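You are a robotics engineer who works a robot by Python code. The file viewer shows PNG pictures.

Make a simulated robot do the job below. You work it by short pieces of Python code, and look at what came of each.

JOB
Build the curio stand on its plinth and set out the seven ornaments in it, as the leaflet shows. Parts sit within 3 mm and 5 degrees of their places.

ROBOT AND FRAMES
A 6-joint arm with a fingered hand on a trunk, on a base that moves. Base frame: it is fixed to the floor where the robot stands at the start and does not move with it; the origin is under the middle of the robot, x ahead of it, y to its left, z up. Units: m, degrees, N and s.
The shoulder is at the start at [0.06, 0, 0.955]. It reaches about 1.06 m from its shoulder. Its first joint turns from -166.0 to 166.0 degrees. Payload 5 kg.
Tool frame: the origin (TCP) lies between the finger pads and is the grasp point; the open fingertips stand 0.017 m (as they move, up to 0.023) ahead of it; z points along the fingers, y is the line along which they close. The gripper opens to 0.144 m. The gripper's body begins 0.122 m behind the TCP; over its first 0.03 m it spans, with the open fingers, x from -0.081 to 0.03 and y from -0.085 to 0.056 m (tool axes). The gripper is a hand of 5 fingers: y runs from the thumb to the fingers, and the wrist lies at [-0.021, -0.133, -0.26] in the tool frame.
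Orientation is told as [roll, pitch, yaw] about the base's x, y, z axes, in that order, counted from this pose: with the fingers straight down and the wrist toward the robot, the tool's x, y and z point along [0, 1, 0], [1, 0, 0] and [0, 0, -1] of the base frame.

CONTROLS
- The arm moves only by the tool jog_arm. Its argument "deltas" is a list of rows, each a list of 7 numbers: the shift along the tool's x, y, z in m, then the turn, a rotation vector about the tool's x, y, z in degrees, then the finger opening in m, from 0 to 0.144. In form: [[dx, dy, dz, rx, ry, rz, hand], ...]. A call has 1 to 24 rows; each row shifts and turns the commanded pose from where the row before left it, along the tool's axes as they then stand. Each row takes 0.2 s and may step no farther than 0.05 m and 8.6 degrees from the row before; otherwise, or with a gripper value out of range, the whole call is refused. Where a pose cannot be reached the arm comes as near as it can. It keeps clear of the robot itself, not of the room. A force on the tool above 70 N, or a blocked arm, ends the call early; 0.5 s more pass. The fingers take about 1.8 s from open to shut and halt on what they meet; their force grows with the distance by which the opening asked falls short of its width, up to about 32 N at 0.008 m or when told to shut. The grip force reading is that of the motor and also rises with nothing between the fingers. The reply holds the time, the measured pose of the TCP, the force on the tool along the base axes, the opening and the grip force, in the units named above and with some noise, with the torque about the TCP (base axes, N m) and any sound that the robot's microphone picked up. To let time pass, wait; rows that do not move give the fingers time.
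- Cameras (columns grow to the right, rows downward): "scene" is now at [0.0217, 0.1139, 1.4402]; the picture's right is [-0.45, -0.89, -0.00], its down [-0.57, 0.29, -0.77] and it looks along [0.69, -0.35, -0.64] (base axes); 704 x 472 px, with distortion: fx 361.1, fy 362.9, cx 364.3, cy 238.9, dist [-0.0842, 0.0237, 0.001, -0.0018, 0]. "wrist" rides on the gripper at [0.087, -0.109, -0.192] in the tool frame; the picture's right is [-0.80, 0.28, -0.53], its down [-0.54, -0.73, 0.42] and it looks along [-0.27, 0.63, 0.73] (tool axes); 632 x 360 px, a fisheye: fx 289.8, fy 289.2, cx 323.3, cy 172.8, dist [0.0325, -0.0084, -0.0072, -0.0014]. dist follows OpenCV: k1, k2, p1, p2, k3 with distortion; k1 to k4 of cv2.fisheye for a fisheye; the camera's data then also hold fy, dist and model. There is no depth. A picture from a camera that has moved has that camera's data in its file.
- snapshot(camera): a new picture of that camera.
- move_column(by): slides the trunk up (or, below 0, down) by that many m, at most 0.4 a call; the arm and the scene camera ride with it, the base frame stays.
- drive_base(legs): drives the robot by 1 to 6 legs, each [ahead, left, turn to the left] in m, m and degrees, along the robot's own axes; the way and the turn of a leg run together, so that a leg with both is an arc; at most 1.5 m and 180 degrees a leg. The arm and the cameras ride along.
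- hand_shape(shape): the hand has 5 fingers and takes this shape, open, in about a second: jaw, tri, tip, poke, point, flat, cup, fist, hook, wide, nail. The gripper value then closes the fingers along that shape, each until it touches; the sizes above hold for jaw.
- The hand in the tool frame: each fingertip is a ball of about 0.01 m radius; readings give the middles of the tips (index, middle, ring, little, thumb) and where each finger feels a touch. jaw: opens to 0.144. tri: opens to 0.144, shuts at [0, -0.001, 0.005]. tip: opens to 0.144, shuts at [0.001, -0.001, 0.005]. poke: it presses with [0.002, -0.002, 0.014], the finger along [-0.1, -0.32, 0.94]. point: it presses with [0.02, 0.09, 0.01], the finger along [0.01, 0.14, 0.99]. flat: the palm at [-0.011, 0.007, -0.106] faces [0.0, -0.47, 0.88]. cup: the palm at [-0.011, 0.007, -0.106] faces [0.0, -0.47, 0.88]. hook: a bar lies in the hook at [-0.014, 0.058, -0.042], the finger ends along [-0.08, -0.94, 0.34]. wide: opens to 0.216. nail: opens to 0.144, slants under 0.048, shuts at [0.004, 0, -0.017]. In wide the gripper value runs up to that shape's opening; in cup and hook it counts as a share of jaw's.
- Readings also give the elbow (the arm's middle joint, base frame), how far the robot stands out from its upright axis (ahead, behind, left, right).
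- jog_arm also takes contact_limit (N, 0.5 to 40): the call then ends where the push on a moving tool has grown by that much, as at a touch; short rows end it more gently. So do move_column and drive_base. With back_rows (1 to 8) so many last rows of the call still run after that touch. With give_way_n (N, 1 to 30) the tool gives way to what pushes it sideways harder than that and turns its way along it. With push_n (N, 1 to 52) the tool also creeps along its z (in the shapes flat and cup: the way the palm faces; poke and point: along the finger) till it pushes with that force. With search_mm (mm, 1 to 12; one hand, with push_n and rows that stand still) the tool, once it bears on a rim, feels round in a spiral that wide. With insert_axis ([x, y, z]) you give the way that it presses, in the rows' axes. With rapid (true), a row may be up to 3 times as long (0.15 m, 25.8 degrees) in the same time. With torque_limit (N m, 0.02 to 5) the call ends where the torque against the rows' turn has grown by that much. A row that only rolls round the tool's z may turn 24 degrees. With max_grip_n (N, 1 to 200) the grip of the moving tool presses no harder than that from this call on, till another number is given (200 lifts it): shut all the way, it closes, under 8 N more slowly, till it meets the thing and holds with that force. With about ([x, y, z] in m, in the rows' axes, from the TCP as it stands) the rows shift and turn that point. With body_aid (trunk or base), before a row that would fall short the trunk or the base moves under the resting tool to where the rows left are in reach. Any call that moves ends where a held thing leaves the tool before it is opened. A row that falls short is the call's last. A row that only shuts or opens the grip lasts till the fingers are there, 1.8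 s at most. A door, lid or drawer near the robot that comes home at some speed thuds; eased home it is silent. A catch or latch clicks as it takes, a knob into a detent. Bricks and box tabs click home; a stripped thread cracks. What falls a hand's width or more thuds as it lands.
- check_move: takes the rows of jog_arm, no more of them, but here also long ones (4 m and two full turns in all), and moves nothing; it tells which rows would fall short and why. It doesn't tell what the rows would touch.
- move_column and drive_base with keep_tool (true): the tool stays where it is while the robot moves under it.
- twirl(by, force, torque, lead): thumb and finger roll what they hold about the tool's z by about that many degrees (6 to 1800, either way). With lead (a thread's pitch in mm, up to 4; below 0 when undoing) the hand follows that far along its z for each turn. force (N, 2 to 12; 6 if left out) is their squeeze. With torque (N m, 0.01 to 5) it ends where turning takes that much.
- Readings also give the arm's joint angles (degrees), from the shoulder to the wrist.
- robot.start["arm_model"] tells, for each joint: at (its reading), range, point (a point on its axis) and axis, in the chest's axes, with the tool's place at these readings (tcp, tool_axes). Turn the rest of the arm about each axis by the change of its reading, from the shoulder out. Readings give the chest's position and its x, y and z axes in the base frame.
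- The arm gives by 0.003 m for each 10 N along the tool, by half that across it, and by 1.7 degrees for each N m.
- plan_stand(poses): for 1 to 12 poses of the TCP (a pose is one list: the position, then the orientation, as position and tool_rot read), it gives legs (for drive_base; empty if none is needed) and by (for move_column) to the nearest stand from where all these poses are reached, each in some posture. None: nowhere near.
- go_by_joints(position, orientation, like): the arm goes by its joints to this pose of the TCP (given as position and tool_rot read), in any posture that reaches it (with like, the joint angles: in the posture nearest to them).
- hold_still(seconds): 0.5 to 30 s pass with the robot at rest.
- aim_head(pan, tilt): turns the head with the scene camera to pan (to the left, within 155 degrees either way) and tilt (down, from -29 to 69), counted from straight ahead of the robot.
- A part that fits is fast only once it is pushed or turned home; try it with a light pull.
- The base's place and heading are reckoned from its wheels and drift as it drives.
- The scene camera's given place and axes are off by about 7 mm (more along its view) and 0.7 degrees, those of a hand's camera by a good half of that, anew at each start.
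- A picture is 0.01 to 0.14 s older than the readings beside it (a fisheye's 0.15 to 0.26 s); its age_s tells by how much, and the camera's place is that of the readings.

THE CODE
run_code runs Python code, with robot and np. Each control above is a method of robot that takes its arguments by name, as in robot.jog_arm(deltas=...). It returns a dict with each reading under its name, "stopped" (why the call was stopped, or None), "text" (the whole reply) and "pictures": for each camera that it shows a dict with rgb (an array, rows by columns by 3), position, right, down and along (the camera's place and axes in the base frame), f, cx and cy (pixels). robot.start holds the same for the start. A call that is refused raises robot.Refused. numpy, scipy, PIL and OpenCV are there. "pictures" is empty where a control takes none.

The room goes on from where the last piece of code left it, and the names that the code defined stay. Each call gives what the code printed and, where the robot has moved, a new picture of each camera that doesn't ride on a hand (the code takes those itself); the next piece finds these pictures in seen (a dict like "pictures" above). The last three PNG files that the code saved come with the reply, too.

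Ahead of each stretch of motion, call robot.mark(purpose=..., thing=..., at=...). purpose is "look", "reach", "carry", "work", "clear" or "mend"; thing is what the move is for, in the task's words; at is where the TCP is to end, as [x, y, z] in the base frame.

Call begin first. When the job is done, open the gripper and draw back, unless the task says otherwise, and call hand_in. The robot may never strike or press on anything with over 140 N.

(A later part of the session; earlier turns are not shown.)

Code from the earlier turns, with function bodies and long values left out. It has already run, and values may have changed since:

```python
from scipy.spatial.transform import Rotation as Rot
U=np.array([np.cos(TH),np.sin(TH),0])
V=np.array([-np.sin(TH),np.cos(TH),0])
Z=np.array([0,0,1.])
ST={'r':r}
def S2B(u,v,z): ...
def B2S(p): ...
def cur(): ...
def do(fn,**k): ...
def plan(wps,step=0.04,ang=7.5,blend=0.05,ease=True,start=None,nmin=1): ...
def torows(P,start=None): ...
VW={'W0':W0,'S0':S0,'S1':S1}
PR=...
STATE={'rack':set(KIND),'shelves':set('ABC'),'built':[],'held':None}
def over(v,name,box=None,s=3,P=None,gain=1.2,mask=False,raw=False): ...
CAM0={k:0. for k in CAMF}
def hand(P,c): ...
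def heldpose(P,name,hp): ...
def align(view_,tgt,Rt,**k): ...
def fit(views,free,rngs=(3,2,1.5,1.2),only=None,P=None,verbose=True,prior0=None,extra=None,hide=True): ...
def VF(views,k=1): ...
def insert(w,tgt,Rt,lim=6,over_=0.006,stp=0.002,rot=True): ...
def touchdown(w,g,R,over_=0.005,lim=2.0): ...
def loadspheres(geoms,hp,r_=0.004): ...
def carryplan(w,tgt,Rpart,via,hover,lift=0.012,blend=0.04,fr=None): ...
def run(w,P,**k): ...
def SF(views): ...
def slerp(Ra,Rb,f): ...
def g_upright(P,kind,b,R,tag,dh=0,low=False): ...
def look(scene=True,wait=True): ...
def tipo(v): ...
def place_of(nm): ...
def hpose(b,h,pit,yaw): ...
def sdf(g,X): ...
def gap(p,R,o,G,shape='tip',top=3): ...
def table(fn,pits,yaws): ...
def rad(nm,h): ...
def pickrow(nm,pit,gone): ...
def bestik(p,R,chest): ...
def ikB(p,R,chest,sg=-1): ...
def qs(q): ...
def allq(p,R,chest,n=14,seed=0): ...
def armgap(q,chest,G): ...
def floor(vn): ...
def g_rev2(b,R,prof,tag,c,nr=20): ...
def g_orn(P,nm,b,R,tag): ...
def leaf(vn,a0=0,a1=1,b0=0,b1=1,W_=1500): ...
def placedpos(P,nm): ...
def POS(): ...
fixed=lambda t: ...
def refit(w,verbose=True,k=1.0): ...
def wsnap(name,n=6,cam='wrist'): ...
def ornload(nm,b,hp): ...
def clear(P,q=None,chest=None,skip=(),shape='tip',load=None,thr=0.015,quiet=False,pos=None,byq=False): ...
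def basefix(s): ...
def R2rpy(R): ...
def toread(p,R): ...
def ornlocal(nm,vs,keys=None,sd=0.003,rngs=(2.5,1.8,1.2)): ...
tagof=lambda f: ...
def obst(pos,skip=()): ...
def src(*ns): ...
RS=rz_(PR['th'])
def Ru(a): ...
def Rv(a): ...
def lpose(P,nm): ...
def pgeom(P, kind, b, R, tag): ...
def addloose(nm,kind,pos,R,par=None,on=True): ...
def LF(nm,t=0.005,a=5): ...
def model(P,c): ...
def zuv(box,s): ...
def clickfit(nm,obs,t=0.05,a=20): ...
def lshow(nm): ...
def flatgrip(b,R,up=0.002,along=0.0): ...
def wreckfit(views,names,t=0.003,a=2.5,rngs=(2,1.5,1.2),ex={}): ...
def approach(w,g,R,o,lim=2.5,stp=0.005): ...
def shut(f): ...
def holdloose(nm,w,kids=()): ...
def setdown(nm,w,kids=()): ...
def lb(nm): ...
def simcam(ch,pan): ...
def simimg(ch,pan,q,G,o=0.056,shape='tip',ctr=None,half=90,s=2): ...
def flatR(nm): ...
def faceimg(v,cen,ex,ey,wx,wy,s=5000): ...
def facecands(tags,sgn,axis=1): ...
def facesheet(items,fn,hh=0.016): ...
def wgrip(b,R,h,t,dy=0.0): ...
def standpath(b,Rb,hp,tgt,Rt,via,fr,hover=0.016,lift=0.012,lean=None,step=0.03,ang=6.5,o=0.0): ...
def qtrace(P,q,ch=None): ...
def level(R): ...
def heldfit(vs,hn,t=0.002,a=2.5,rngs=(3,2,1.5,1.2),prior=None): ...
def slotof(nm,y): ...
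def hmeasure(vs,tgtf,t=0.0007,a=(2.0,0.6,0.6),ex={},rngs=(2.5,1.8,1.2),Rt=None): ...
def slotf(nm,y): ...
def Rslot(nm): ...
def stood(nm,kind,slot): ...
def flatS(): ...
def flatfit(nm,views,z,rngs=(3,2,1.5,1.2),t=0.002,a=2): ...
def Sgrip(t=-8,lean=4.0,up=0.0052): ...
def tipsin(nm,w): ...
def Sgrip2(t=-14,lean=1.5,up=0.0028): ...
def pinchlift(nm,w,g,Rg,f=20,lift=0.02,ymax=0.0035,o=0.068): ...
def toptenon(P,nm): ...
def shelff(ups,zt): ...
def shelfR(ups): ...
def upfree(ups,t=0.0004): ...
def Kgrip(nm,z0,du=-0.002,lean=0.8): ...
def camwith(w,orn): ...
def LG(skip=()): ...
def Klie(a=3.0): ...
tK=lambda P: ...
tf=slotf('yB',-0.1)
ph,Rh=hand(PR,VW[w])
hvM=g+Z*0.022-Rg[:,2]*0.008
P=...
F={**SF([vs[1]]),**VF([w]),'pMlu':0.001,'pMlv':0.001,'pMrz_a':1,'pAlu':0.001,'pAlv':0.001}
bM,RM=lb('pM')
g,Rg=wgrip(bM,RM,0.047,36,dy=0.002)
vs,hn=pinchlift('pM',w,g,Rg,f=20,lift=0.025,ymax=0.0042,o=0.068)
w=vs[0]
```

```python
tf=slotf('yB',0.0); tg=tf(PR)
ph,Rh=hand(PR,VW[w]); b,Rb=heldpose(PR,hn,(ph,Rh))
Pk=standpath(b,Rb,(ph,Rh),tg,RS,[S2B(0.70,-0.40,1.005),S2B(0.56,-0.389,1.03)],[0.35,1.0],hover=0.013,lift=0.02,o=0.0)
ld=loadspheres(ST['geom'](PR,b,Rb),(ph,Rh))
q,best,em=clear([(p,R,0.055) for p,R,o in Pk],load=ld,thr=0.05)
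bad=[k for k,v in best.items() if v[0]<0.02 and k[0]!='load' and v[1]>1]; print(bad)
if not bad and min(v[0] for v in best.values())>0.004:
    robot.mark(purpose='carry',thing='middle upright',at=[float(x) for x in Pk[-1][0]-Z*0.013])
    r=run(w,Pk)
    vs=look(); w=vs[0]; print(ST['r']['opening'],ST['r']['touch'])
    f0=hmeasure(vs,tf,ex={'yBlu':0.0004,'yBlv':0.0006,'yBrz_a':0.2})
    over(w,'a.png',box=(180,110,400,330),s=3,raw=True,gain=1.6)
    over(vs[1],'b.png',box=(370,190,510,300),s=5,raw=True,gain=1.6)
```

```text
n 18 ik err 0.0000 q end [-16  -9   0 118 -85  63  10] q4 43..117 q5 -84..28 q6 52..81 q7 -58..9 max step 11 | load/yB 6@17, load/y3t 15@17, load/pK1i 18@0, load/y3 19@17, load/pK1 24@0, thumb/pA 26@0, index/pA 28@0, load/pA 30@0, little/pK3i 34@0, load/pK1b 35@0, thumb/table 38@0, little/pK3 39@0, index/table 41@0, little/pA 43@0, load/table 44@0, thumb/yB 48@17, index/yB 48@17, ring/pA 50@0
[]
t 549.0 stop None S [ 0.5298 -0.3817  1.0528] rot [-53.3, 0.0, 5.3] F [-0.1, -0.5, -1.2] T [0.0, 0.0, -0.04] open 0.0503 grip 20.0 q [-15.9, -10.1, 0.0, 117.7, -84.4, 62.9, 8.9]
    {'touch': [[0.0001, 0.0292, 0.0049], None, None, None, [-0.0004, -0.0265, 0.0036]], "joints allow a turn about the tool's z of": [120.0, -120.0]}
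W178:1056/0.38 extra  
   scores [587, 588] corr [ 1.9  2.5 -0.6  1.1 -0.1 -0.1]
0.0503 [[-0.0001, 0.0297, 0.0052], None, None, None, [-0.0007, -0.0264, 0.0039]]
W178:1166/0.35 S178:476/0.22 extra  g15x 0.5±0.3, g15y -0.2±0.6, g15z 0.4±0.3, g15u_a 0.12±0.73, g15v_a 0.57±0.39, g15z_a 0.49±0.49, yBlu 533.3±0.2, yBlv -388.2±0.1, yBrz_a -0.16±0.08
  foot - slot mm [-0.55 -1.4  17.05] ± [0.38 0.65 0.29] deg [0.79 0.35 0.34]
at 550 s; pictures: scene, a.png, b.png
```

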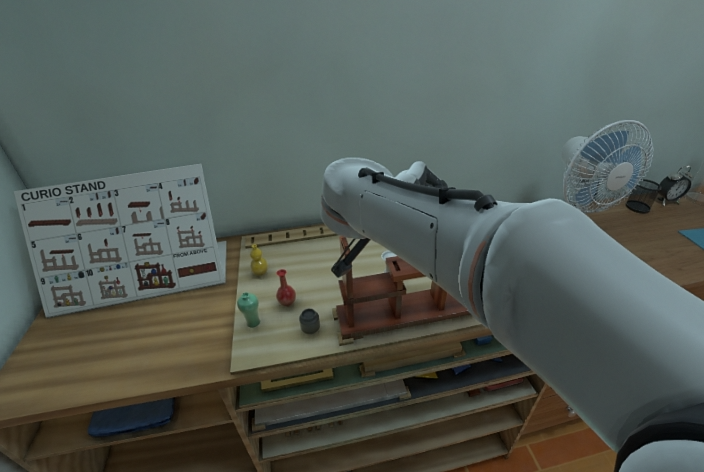

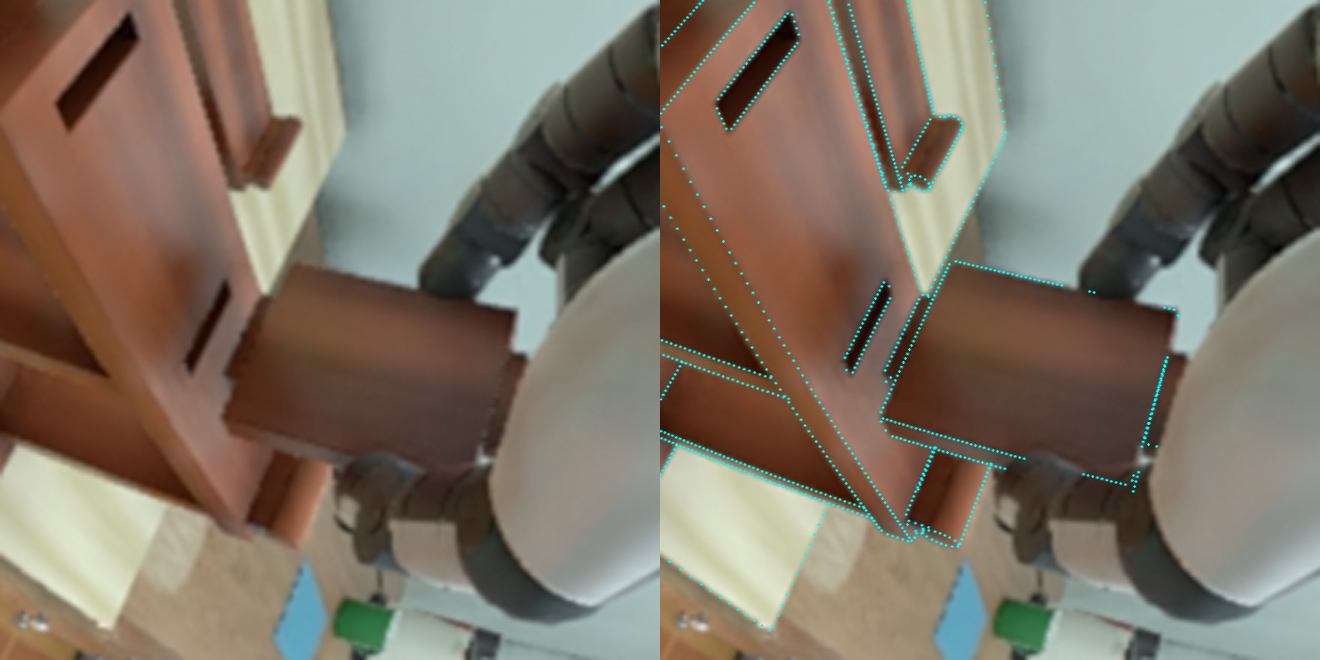

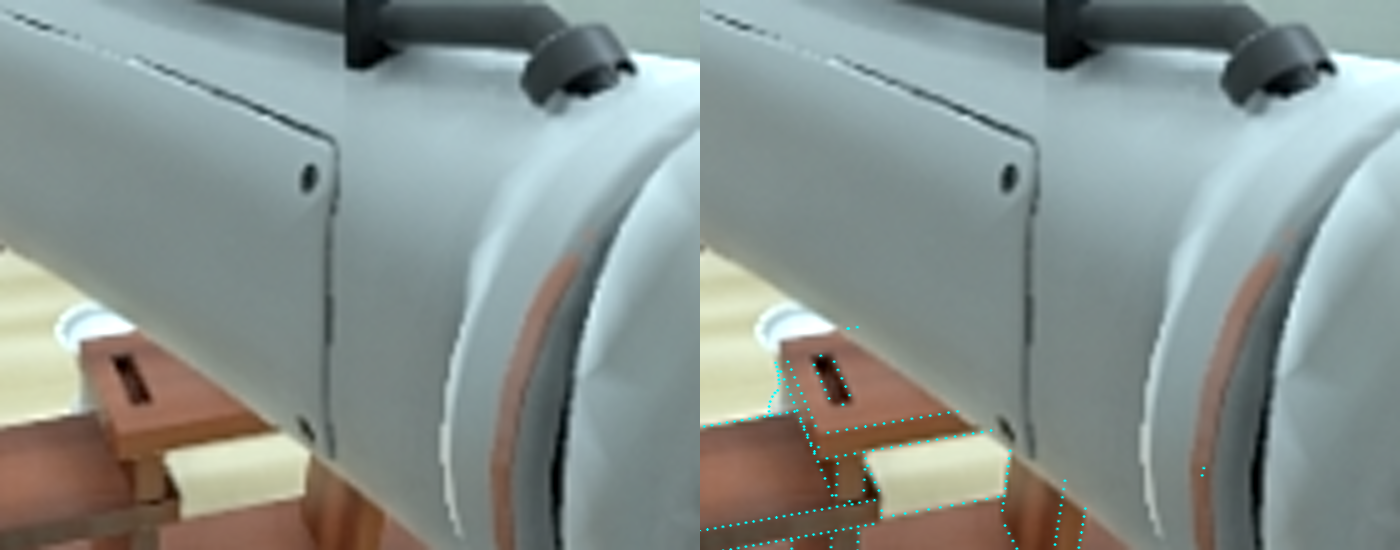

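```python
b,Rb=heldpose(PR,hn,hand(PR,VW[w]))
r=align(w,tf(PR)+Z*0.009+S2B(-0.0005,0.0003,0),slerp(Rb,RS,.6),nmin=3)
vs=look(scene=False); w=vs[0]
f0=hmeasure(vs,tf,ex={'yBlu':0.0004,'yBlv':0.0006})
b,Rb=heldpose(PR,hn,hand(PR,VW[w]))
r=insert(w,tf(PR)+V*0.0004,Rb,lim=3,over_=0.003,stp=0.0015,rot=False)
vs=look(scene=False); w=vs[0]; print(ST['r']['opening'],ST['r']['mean force'])
f0=hmeasure(vs,tf,ex={'yBlu':0.0004,'yBlv':0.001})
over(w,'a.png',box=(220,170,340,290),s=5,raw=True,gain=2.0)
```

```text
t 550.5 stop None S [ 0.5314 -0.3791  1.0444] rot [-53.6, -0.2, 5.3] F [1.2, 0.9, -0.6] T [0.01, 0.01, 0.0] open 0.0503 grip 20.4 q [-16.4, -9.5, 0.0, 118.7, -86.0, 62.9, 11.2]
    {'touch': [[0.0006, 0.0296, 0.0059], None, None, None, [0.0001, -0.0265, 0.0037]], "joints allow a turn about the tool's z of": [120.0, -120.0]}
    err mm [ 1.8  0.6 -0. ] deg [ 0.08 -0.09  0.21]
W179:989/0.34 extra  
   scores [570, 572] corr [ 1.4  3.9  0.4  0.7 -0.1  0.5]
W179:1077/0.34 extra  g15x 0.6±0.3, g15y -0.3±0.6, g15z 0.8±0.3, g15u_a 0.21±0.77, g15v_a 0.66±0.37, g15z_a 0.58±0.47, yBlu 533.2±0.2, yBlv -388.2±0.2
  foot - slot mm [0.32 0.17 8.68] ± [0.37 0.69 0.28] deg [0.43 0.12 0.41]
t 553.4 stop stopped in row 9: the force on the tool changed by as much as was asked; the commanded pose now lies on the row's line, as far along as the tool got S [ 0.5311 -0.3799  1.0373] rot [-53.6, -0.3, 5.3] F [0.9, -0.4, 0.7] T [-0.04, 0.02, 0.0] open 0.0491 grip 19.7 q [-16.5, -9.2, 0.0, 119.6, -86.7, 62.5, 12.8]
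    {'touch': [[0.0001, 0.0294, 0.005], None, None, None, [0.0009, -0.0268, 0.0035]], "joints allow a turn about the tool's z of": [120.0, -120.0], 'stopped in row 9': "the force on the tool changed by as much as was asked; the commanded pose now lies on the row's line, as far along as the tool got"}
    moved [-0.2 -0.9 -7.1] to go was 8.7
W180:979/0.33 extra  
   scores [553, 553] corr [ 2.4  4.5  0.5  0.2 -1.7 -0.3]
0.0491 [0.15, 0.03, 1.71]
W180:1067/0.34 extra  g15x 0.3±0.3, g15y -0.4±0.6, g15z 0.6±0.3, g15u_a 0.13±0.88, g15v_a 0.60±0.42, g15z_a 0.61±0.46, yBlu 533.1±0.2, yBlv -388.4±0.2
  foot - slot mm [-0.1   0.49  0.71] ± [0.42 0.8  0.32] deg [0.35 0.04 0.44]
at 554 s; pictures: scene, a.png
```

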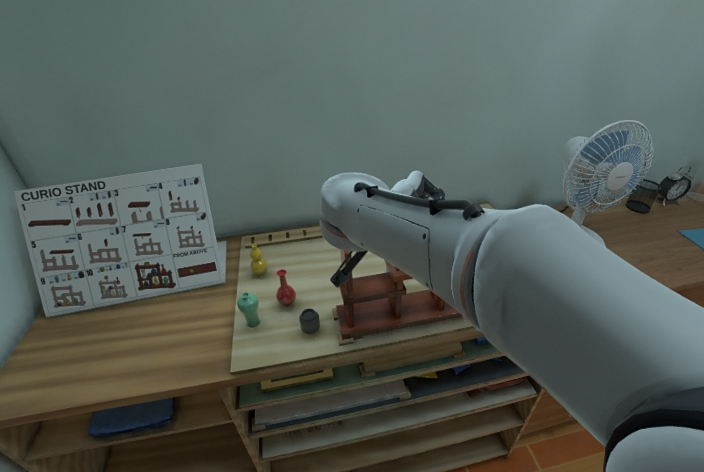

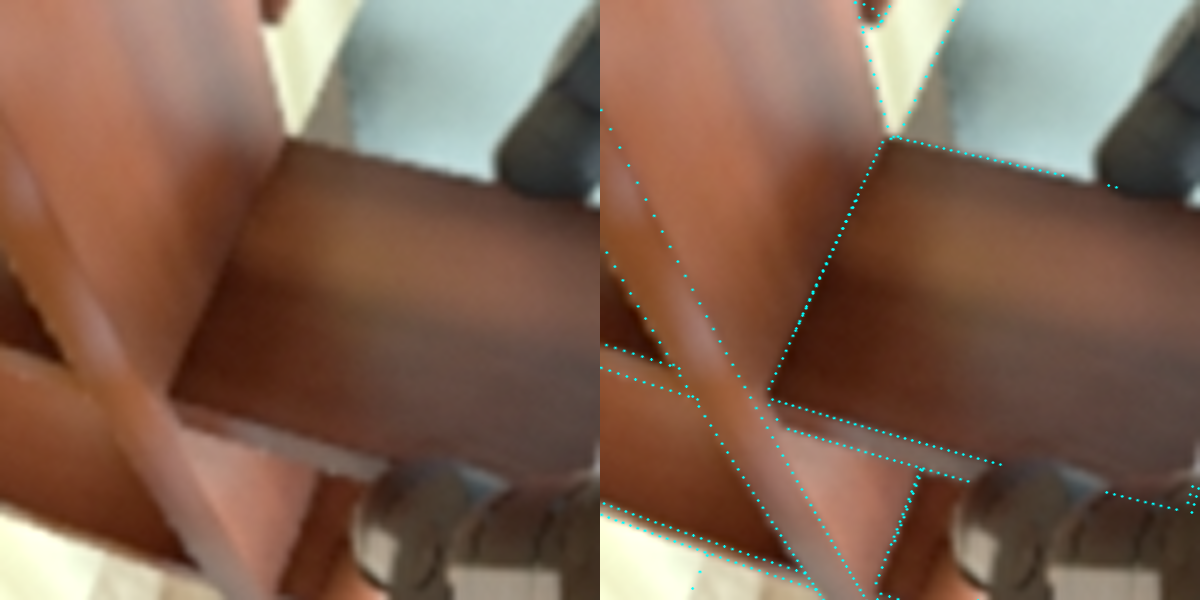

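```python
stood('yM','M',tf(PR))
ph,Rh=hand(PR,VW[w]); bA,RA=lpose(PR,'pA'); gA,RgA=flatgrip(bA,RA,up=0.0035); ST['o']=0.074
hvA=gA+Z*0.06
P=[(ph,Rh,0.060),(ph,Rh,0.074),(ph+Z*0.004,Rh,0.074)]+plan([(ph+Z*0.065+V*0.015,Rh,0.074),(S2B(0.68,-0.43,1.11),slerp(Rh,RgA,0.7),0.10),(hvA+Z*0.05,RgA,0.13),(hvA,RgA,0.144)],start=(ph+Z*0.004,Rh),blend=0.06,step=0.038)
q,_,_=clear(P[2:],thr=0.03)
q,_,_=clear([(gA,RgA,0.075)],q,thr=0.03,shape='tri')
ups=['yU','yM']; print([B2S(toptenon(PR,n)) for n in ups])
tfA=shelff(ups,1.072); tA=tfA(PR); RtA=shelfR(ups)
gT,RgT=flatgrip(tA,RtA,up=0.0035)
Pc=plan([(gA+Z*0.05,RgA,0.06),(S2B(0.68,-0.38,1.13),RgT,0.06),(gT+Z*0.05,RgT,0.06),(gT,RgT,0.06)],start=(gA,RgA),blend=0.06)
ld=loadspheres(pgeom(PR,'A',bA,RA,'x'),(gA,RgA))
clear(Pc,q,thr=0.04,shape='tri',load=ld,skip=('pA','pK1','pK3','pK1i','pK3i','pK1b','pK3b'))
ST['o']=0.
```

```text
n 14 ik err 0.0000 q end [ 17  41   0  58   3  56 -45] q4 53..118 q5 -86..2 q6 56..66 q7 -45..12 max step 12 | index/yM 10@0, thumb/yM 11@0, index/yMt 23@1, thumb/yMt 24@1, middle/yM 26@0, middle/yMt 27@0
n 1 ik err 0.0000 q end [ 17  42   0  64   8  48 -46] q4 64..64 q5 7..7 q6 47..47 q7 -45..-45 max step 0 | thumb/table 1@0, index/table 1@0, middle/table 1@0, thumb/pA 8@0, index/pA 9@0, middle/pA 9@0
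[array([ 0.5321, -0.1886,  1.0586]), array([ 0.5331, -0.3884,  1.058 ])]
n 14 ik err 0.0000 q end [  3 -11   0 103 -10  60 -26] q4 60..103 q5 -12..5 q6 50..72 q7 -45..-26 max step 7 | load/yU -0@13, load/yM 1@13, load/yUt 2@13, load/yMt 2@13, load/table 21@0, thumb/table 21@0, index/table 21@0, middle/table 21@0
at 554 s; pictures: none, as the robot has not moved
```

```python
robot.mark(purpose='clear',thing='middle upright',at=[float(x) for x in P[5][0]])
run(w,P[:2])
robot.mark(purpose='reach',thing='top shelf',at=[float(x) for x in gA])
r=run((ph,Rh),P[2:])
r=do(robot.hand_shape,shape='tri'); ST['o']=0.144
vs=look(); w=vs[0]
F={**SF([vs[1]]),**VF([w]),'pAlu':0.001,'pAlv':0.001,'pArz_a':0.5,**upfree(['yU','yM'])}
fit(vs,F,rngs=(2.5,1.5,1.2),prior0=CAM0,only=fixed); lshow('pA')
over(w,'a.png',s=2,gain=1.4); over(vs[1],'b.png',box=(320,190,540,350),s=5)
```

```text
t 555.9 stop None S [ 0.5306 -0.3803  1.0368] rot [-53.6, -0.2, 5.3] F [0.2, 0.7, -0.4] T [0.02, 0.01, -0.01] open 0.0728 grip 0.0 q [-16.4, -9.2, 0.0, 119.6, -86.7, 62.4, 12.8]
    {'mean force': [-0.11, 0.05, 0.41], "joints allow a turn about the tool's z of": [120.0, -120.0]}
t 559.1 stop None S [ 0.7727 -0.488   0.9152] rot [-0.1, 0.9, 5.0] F [0.7, 0.3, 0.3] T [0.02, -0.04, 0.0] open 0.139 grip 0.1 q [17.0, 39.3, 0.0, 60.2, 2.4, 55.4, -44.5]
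    {"joints allow a turn about the tool's z of": [80.0, -30.0]}
t 560.0 stop None S [ 0.7727 -0.4879  0.9147] rot [-0.2, 0.8, 5.0] F [1.0, -0.2, -0.6] T [-0.01, 0.03, -0.06] open 0.1356 grip 0.0 q [17.0, 39.2, 0.0, 60.3, 2.4, 55.2, -44.5]
W181:331/0.25 extra  
   scores [241, 241] corr [-0.6  2.3  0.3 -0.5 -1.2  0.5]
W181:334/0.24 S181:851/0.23 extra  pAlu 776.2±0.3, pAlv -488.5±0.2, pArz_a 0.17±0.10, yUlu 532.0±0.3, yUlv -188.7±0.2, yUru_a -0.12±0.18, yUrv_a -0.07±0.23, yMlu 533.2±0.3, yMlv -388.2±0.3, yMru_a -0.03±0.24, yMrv_a -0.00±0.25
   pA A at [ 776.2 -488.5  853.7] x [ 1. -0.  0.] y [0. 1. 0.] z [0. 0. 1.]
at 561 s; pictures: scene, a.png, b.png
```

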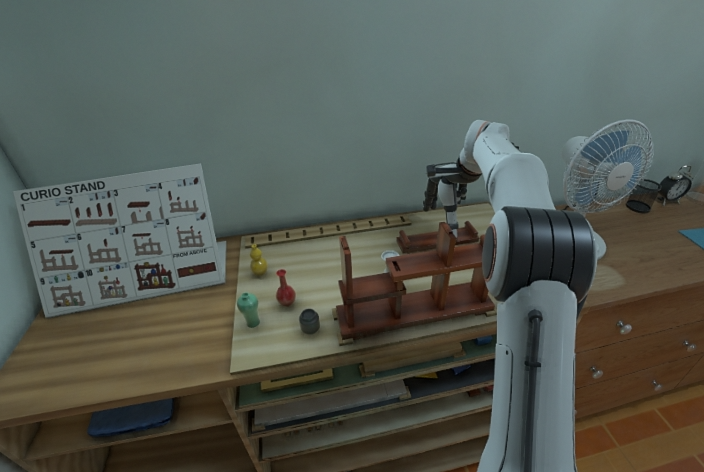

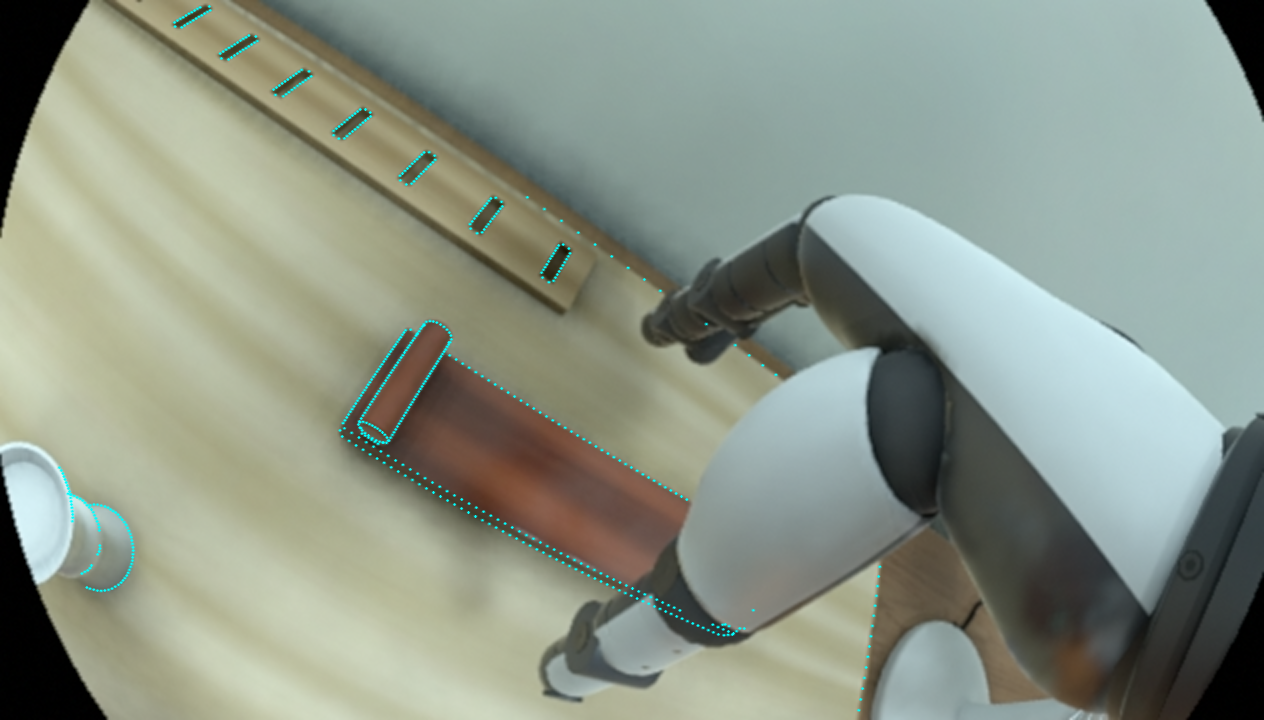

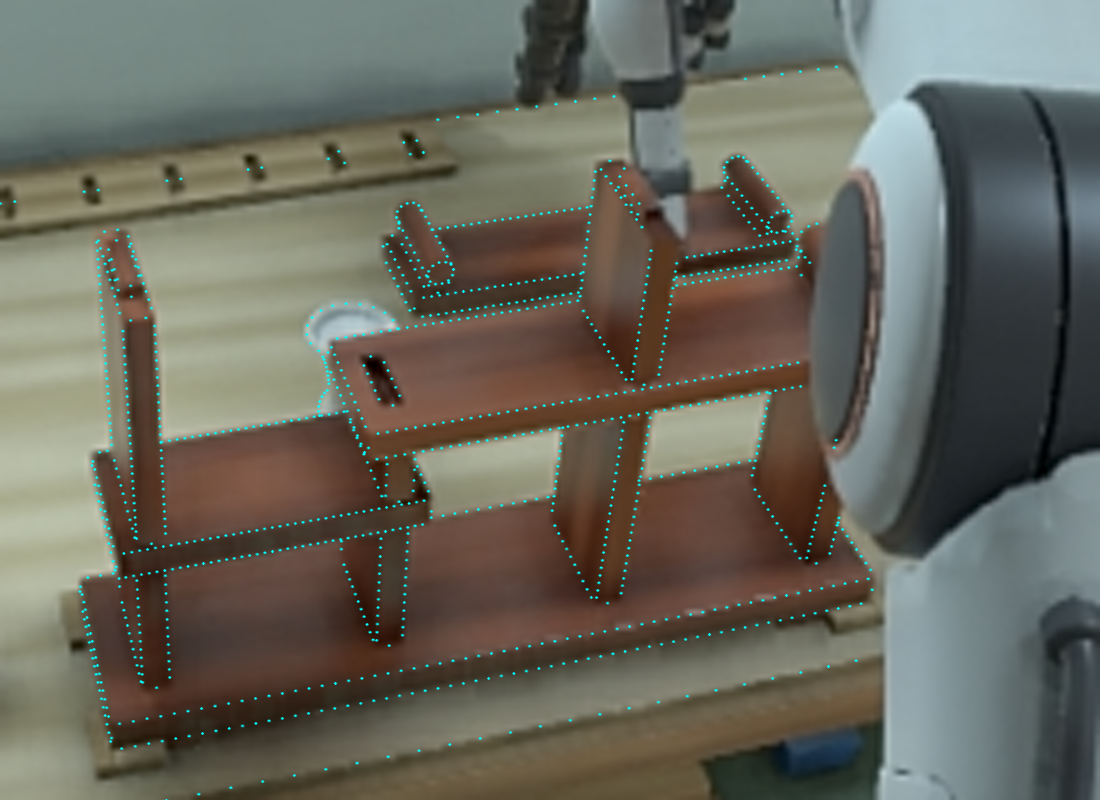

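```python
bA,RA=lpose(PR,'pA'); gA,RgA=flatgrip(bA,RA,up=0.0035)
ph,Rh=hand(PR,VW[w])
P=[(ph+(gA+Z*0.014-ph)*a,slerp(Rh,RgA,min(1,a*2)),o) for a,o in ((0.05,0.12),(0.15,0.105),(0.3,0.09),(0.5,0.08),(0.7,0.073),(0.88,0.073),(1.0,0.073))]
r=run(w,P)
vs=look(scene=False); w=vs[0]
w=touchdown(w,gA,RgA,over_=0.004,lim=2.2)
tipsin('pA',w)
```

```text
t 562.4 stop None S [ 0.7749 -0.4859  0.8712] rot [0.3, 0.4, 5.1] F [-0.7, -0.3, -0.3] T [0.02, 0.07, 0.0] open 0.0707 grip 0.0 q [17.1, 40.6, 0.0, 64.3, 6.8, 49.0, -45.5]
    {"joints allow a turn about the tool's z of": [90.0, -40.0]}
W182:296/0.37 extra  
   scores [190, 191] corr [ 1.5  1.9 -1.2 -1.1 -1.5  1.1]
t 564.7 stop stopped in row 6: the force on the tool changed by as much as was asked; the commanded pose now lies on the row's line, as far along as the tool got S [ 0.7743 -0.4865  0.8569] rot [0.0, 0.9, 5.0] F [-0.1, -0.4, 0.3] T [-0.02, -0.05, 0.0] open 0.0729 grip 0.1 q [17.0, 41.5, 0.0, 64.6, 6.7, 48.0, -45.3]
    {'touch': [None, [-0.0187, 0.0451, 0.0172], None, None, None], "joints allow a turn about the tool's z of": [90.0, -40.0], 'stopped in row 6': "the force on the tool changed by as much as was asked; the commanded pose now lies on the row's line, as far along as the tool got"}
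W183:310/0.50 extra  
   scores [183, 184] corr [ 1.1  4.7  0.6 -0.6 -0.5 -0.4]
hand - aim [ 0.1 -1.1  0.1] [-0.17  0.25 -0.15] [[0.0118, 0.0457, 0.0063], [-0.0138, 0.047, 0.0061], [-0.036, -0.0108, -0.0796], [-0.0523, -0.0119, -0.0866], [-0.0005, -0.0482, 0.0043]]
tips in part (index, thumb) [[46.6, 10.6, -3.3], [-47.3, -1.5, -0.1]] [None, [-0.018, 0.0448, 0.017], None, None, None] [0.37, -0.08, 0.36]
at 565 s; pictures: scene
```

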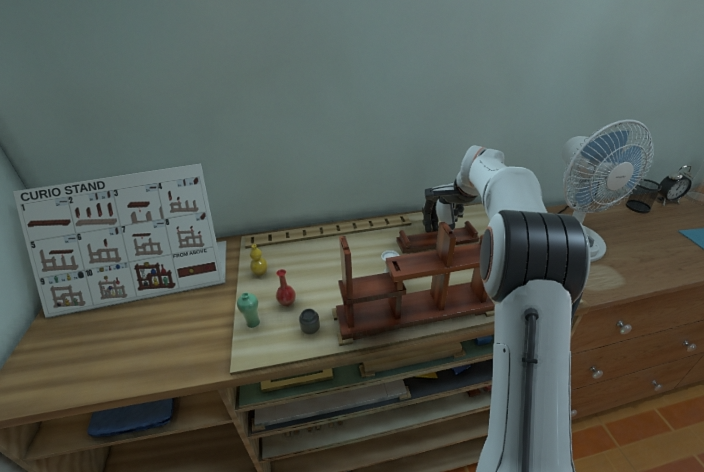

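```python
p,R=cur(); dR=Rv(-0.5); piv=p+R@np.array([0,0.046,0.017]); p2=piv+dR@(p-piv)
print('thumb dz',((p2+dR@R@np.array([0,-0.048,0.017]))-(p+R@np.array([0,-0.048,0.017])))[2])
ST['o']=0.0
r=do(robot.jog_arm,deltas=torows([(p2,dR@R,0.068),(p2,dR@R,0.),(p2,dR@R,0.)]),max_grip_n=20,push_n=2); print(r['fingertips'],r.get('touch'))
vs=look(scene=False); w=vs[0]; tipsin('pA',w)
hn=holdloose('pA',w,('pK1','pK3'))
p,R=cur(); r=do(robot.jog_arm,deltas=torows([(p+Z*d,R,0.) for d in (0.002,0.006,0.013,0.02)]))
vs=look(); w=vs[0]; heldfit(vs,hn); print(ST['r']['opening'],ST['r']['fingertips'],ST['r']['touch'],ST['r']['mean force'])
ph,Rh=hand(PR,VW[w]); b,Rb=heldpose(PR,hn,(ph,Rh)); print(B2S(b),np.round(B2S(np.degrees(Rot.from_matrix(Rb@RS.T).as_rotvec())),2))
over(w,'a.png',box=(130,100,420,330),s=4,gain=1.5); over(vs[1],'b.png',box=(380,190,500,280),s=7)
```

```text
thumb dz -0.0008202493593028048
t 567.0 stop None S [ 0.7741 -0.4863  0.8564] rot [-0.3, 0.5, 5.5] F [0.1, -0.3, 2.6] T [-0.07, 0.0, 0.0] open 0.057 grip 20.4 q [17.1, 41.2, 0.0, 65.2, 7.6, 47.3, -46.3]
    {'mean force': [-0.34, -0.46, 2.74], 'touch': [[0.0121, 0.0309, 0.0044], [-0.0124, 0.0316, 0.0057], None, None, [0.0009, -0.0289, 0.0042]], "joints allow a turn about the tool's z of": [90.0, -40.0]}
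[[0.0126, 0.0389, 0.0046], [-0.0124, 0.0395, 0.0048], [-0.0359, -0.0075, -0.0921], [-0.0518, -0.008, -0.0995], [0.001, -0.0367, 0.0038]] [[0.0121, 0.0309, 0.0044], [-0.0124, 0.0316, 0.0057], None, None, [0.0009, -0.0289, 0.0042]]
W184:304/0.41 extra  
   scores [182, 184] corr [ 4.6  4.8  2.   0.2  0.7 -0.8]
tips in part (index, thumb) [[38.4, 11.2, -1.7], [-37.1, -0.8, -0.6]] [[0.012, 0.031, 0.0055], [-0.012, 0.0303, 0.0057], None, None, [0.0006, -0.0292, 0.0035]] [-0.35, -0.25, 2.37]
t 568.7 stop None S [ 0.774  -0.4877  0.8742] rot [-0.2, 0.5, 5.6] F [-0.7, -1.4, -2.0] T [-0.01, 0.02, 0.01] open 0.0562 grip 20.3 q [17.2, 40.5, 0.0, 63.7, 6.3, 49.8, -46.0]
    {'touch': [[0.012, 0.031, 0.0053], [-0.0116, 0.031, 0.0049], None, None, [0.0004, -0.0294, 0.0044]], "joints allow a turn about the tool's z of": [90.0, -40.0]}
W185:100/0.23 extra  
   scores [91, 92] corr [ 0.4  2.3  0.5 -0.1 -0.9  0.7]
W185:304/0.35 S185:846/0.25 extra  g16x -0.2±0.2, g16y -0.2±0.1, g16z 0.5±0.2, g16u_a 2.03±0.15, g16v_a 0.15±0.35, g16z_a 0.36±0.10
0.0562 [[0.0126, 0.0389, 0.0046], [-0.0124, 0.0395, 0.0048], [-0.0349, -0.005, -0.0928], [-0.0527, -0.0066, -0.0996], [0.001, -0.0367, 0.0038]] [[0.0119, 0.0314, 0.0043], [-0.012, 0.0315, 0.0048], None, None, [0.0013, -0.0292, 0.0047]] [0.26, -0.12, -2.19]
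[ 0.7775 -0.4882  0.8725] [2.08 0.4  0.39]
at 569 s; pictures: scene, a.png, b.png
```

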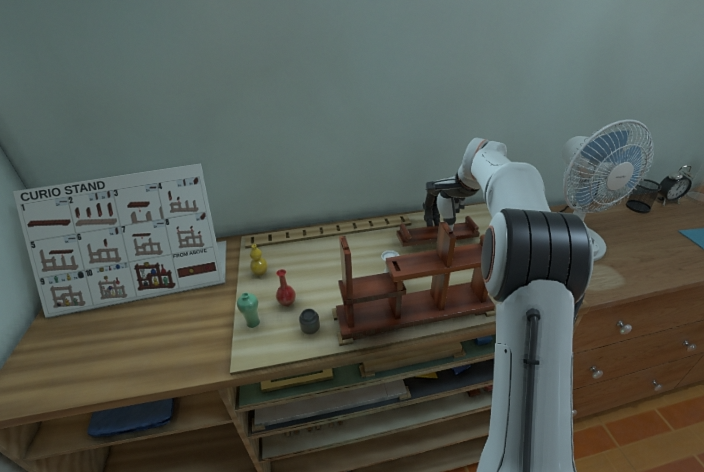

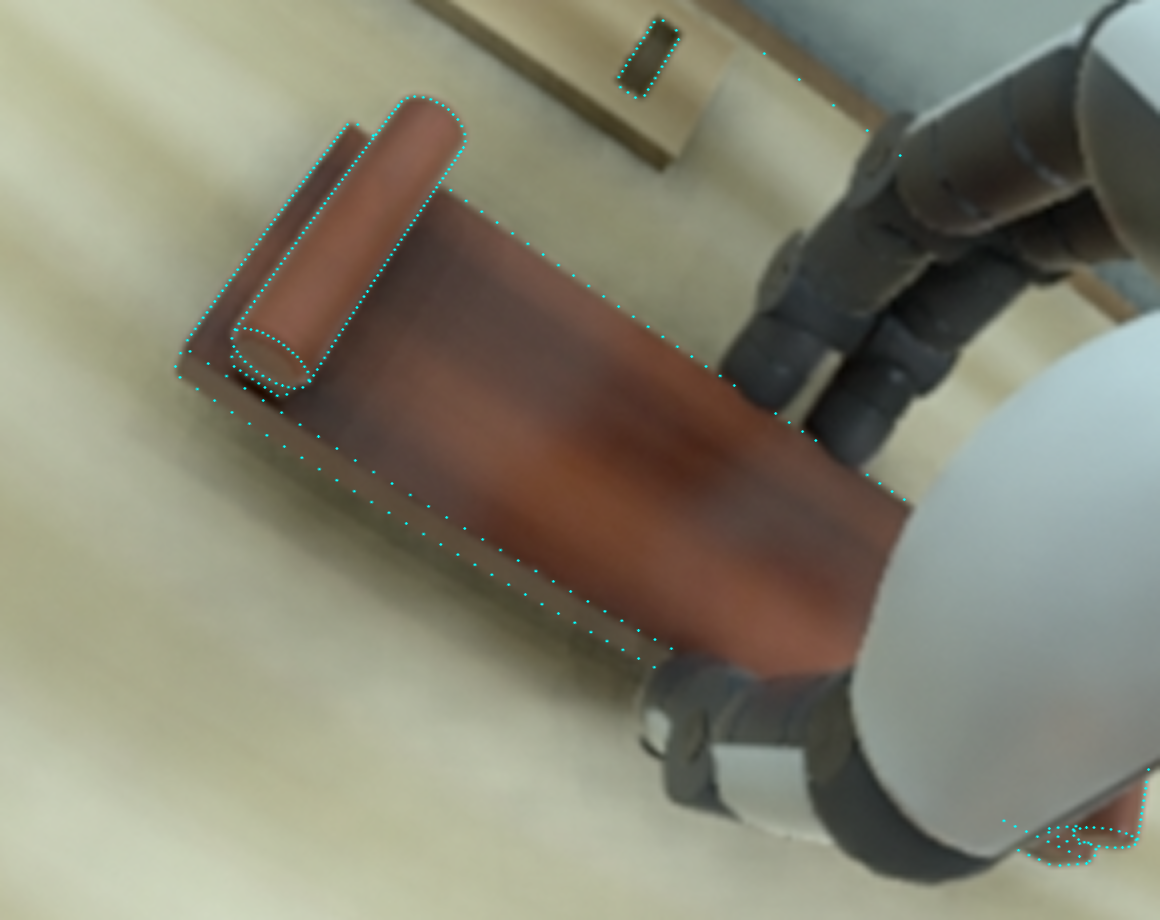

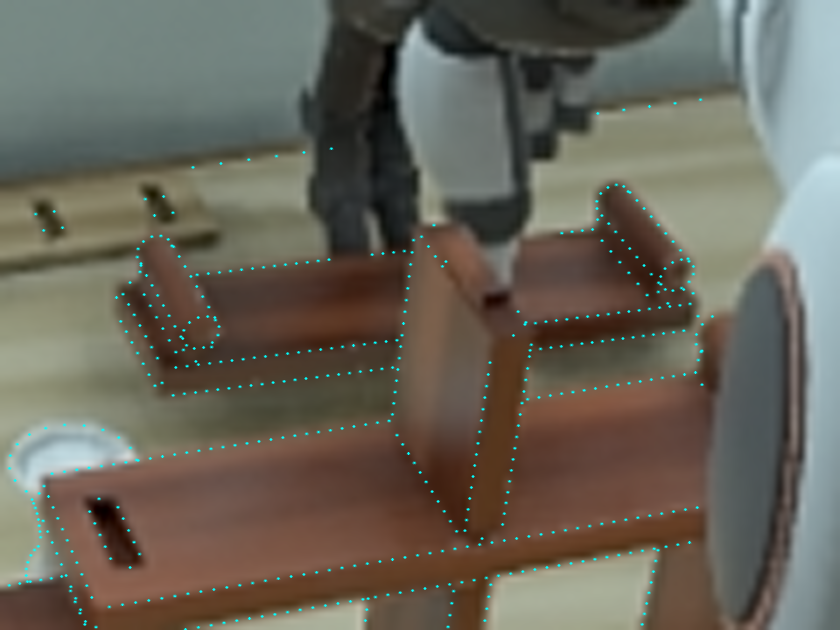

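```python
ups=['yU','yM']; tfA=shelff(ups,1.072); tA=tfA(PR); RtA=shelfR(ups)
via=[S2B(0.765,-0.47,1.0),S2B(0.68,-0.36,1.125),tA+Z*0.055+U*0.01]
P=carryplan(w,tA,RtA,via,hover=0.02,lift=0.012,blend=0.06,fr=[0.2,0.8,1,1])
ld=loadspheres(ST['geom'](PR,b,Rb),(ph,Rh))
q,best,em=clear([(p,R,0.06) for p,R,o in P],load=ld,thr=0.05,shape='tri')
print([np.round(B2S(p),3).tolist() for p,R,o in P])
if min(v[0] for v in best.values())>0.01 and all(v[0]>0.03 or v[1]>=len(P)-2 or v[1]<2 for v in best.values()):
    robot.mark(purpose='carry',thing='top shelf',at=[float(x) for x in P[-1][0]-Z*0.02])
    r=run(w,P)
    vs=look(); w=vs[0]; print(ST['r']['opening'],ST['r']['touch'])
    f0=hmeasure(vs,tfA,t=0.0006,a=(2.0,0.6,0.4),ex=upfree(ups),Rt=shelfR(ups))
    over(w,'a.png',s=2,gain=1.4); over(vs[1],'b.png',box=(320,170,540,350),s=5)
```

```text
n 16 ik err 0.0000 q end [  1 -11   0 101 -14  62 -25] q4 56..101 q5 -15..5 q6 50..70 q7 -45..-25 max step 7 | load/yUt 16@15, load/yMt 16@15, load/table 19@0, load/yU 20@15, load/yM 20@15, thumb/table 22@0, index/table 23@0, middle/table 23@0
[[0.777, -0.49, 0.879], [0.777, -0.49, 0.887], [0.775, -0.487, 0.905], [0.771, -0.481, 0.942], [0.766, -0.474, 0.977], [0.756, -0.46, 1.01], [0.741, -0.44, 1.038], [0.724, -0.419, 1.062], [0.707, -0.397, 1.087], [0.687, -0.375, 1.109], [0.66, -0.354, 1.123], [0.629, -0.335, 1.128], [0.596, -0.318, 1.129], [0.563, -0.301, 1.129], [0.537, -0.29, 1.112], [0.532, -0.29, 1.095]]
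t 572.8 stop None S [ 0.5275 -0.2873  1.094 ] rot [-2.0, -0.3, 5.1] F [0.9, 0.1, -2.3] T [0.02, 0.02, 0.0] open 0.0553 grip 20.2 q [1.2, -12.6, 0.0, 102.1, -14.4, 62.1, -24.3]
    {'touch': [[0.0137, 0.0314, 0.0056], [-0.0125, 0.0313, 0.0061], None, None, [-0.0002, -0.0288, 0.0043]], "joints allow a turn about the tool's z of": [120.0, -100.0]}
W186:592/0.30 extra  
   scores [393, 394] corr [-0.8  0.4 -0.9 -1.3 -0.6  0.6]
0.0553 [[0.0129, 0.0308, 0.0062], [-0.0135, 0.0307, 0.0048], None, None, [-0.0001, -0.0288, 0.0038]]
W186:822/0.31 S186:1013/0.23 extra  g16x -0.4±0.1, g16y -0.0±0.1, g16z -0.0±0.2, g16u_a -0.42±0.13, g16v_a 0.10±0.24, g16z_a 0.29±0.09, yUlu 532.0±0.2, yUlv -188.8±0.1, yUru_a -0.04±0.16, yUrv_a -0.16±0.16, yMlu 533.1±0.3, yMlv -388.2±0.2, yMru_a -0.04±0.23, yMrv_a -0.04±0.24
  foot - slot mm [-1.56 -0.43 20.32] ± [0.26 0.18 0.23] deg [-2.31 -0.41 -0.46]
at 573 s; pictures: scene, a.png, b.png
```

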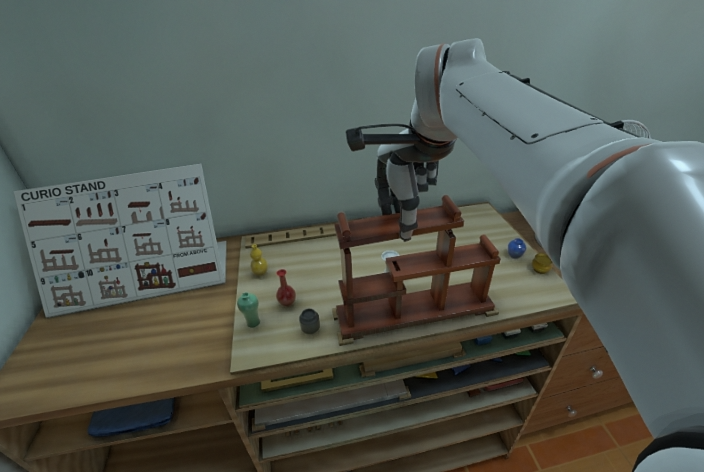

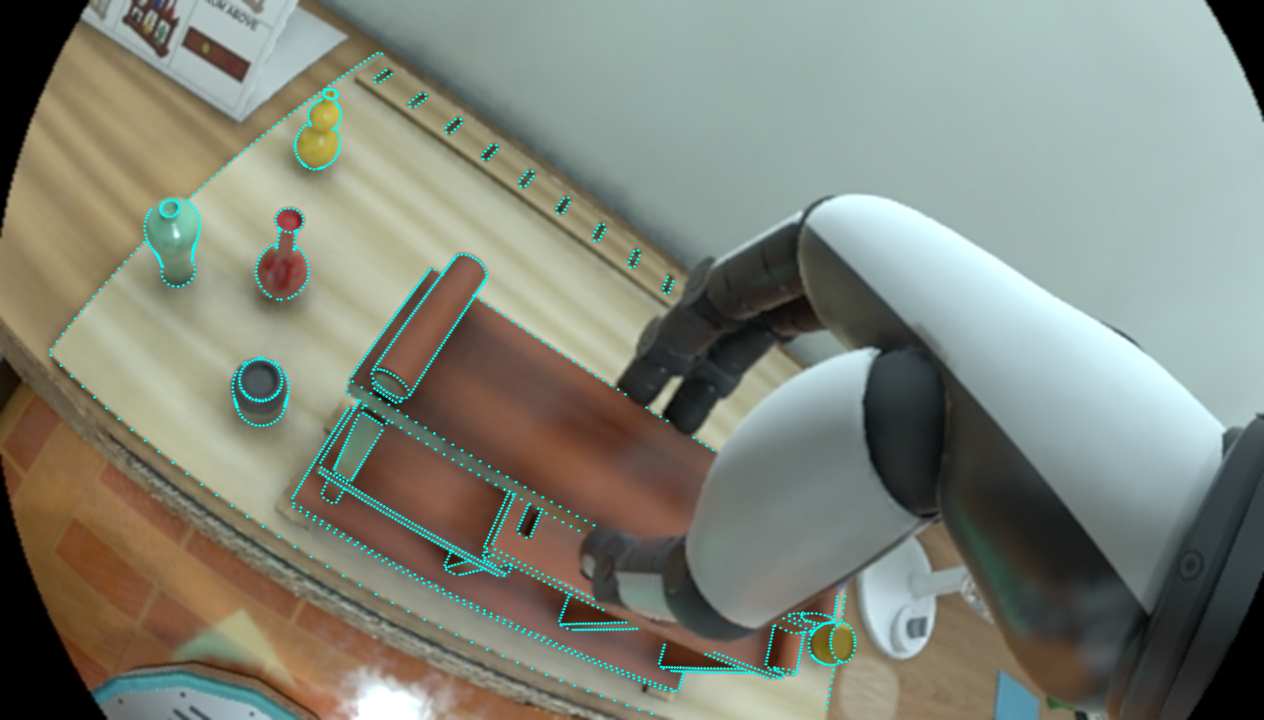

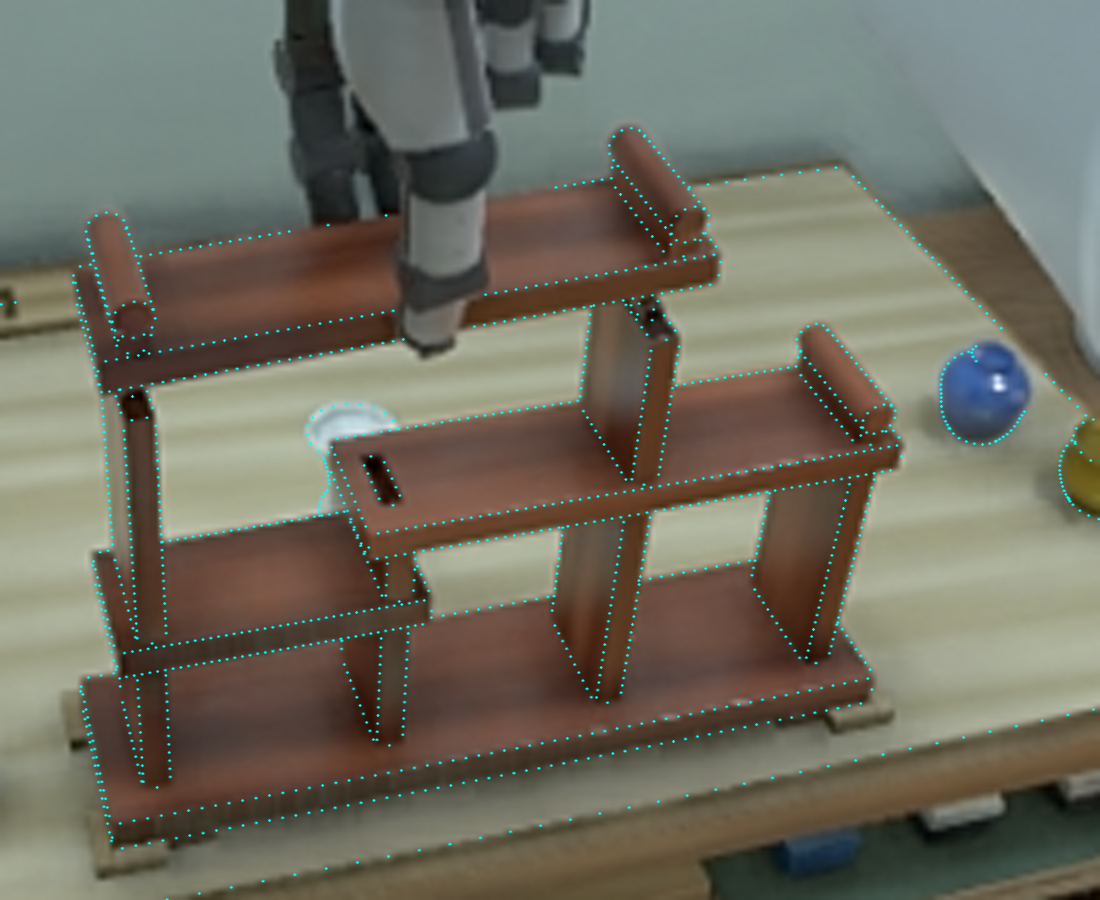

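```python
r=align(w,tfA(PR)+Z*0.011+S2B(-0.0006,0,0),shelfR(ups),nmin=4)
vs=look(); w=vs[0]; print(ST['r']['opening'],ST['r']['touch'])
f0=hmeasure(vs,tfA,t=0.0006,a=(2.0,0.6,0.4),ex=upfree(ups),Rt=shelfR(ups))
over(vs[1],'b.png',box=(325,185,480,275),s=8,gain=1.5)
```

```text
t 574.4 stop None S [ 0.5295 -0.2879  1.0859] rot [0.1, 0.0, 5.5] F [0.5, 0.9, -2.5] T [-0.05, 0.03, -0.02] open 0.0553 grip 20.0 q [2.9, -12.1, 0.0, 102.8, -10.3, 61.4, -26.9]
    {'touch': [[0.0138, 0.0311, 0.0061], [-0.0133, 0.0314, 0.0045], None, None, [0.0008, -0.0285, 0.0032]], "joints allow a turn about the tool's z of": [120.0, -100.0]}
    err mm [ 0.9 -0.8  1.1] deg [-0.21 -0.2  -0.03]
W187:593/0.25 extra  
   scores [406, 406] corr [ 5.9  6.   2.7 -0.7  0.2 -0.4]
0.0553 [[0.0126, 0.0308, 0.0069], [-0.0125, 0.0314, 0.005], None, None, [0.001, -0.0289, 0.0037]]
W187:808/0.26 S187:1016/0.25 extra  g16x -0.3±0.1, g16y 0.2±0.1, g16z -0.6±0.2, g16u_a -0.33±0.13, g16v_a -0.10±0.25, g16z_a -0.04±0.08, yUlu 532.2±0.2, yUlv -188.8±0.1, yUru_a 0.02±0.13, yUrv_a -0.14±0.15, yMlu 533.1±0.3, yMlv -388.2±0.3, yMru_a -0.04±0.23, yMrv_a -0.02±0.24
  foot - slot mm [-0.28  0.5  11.23] ± [0.26 0.19 0.24] deg [ 0.03 -0.29 -0.24]
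at 575 s; pictures: scene, b.png
```

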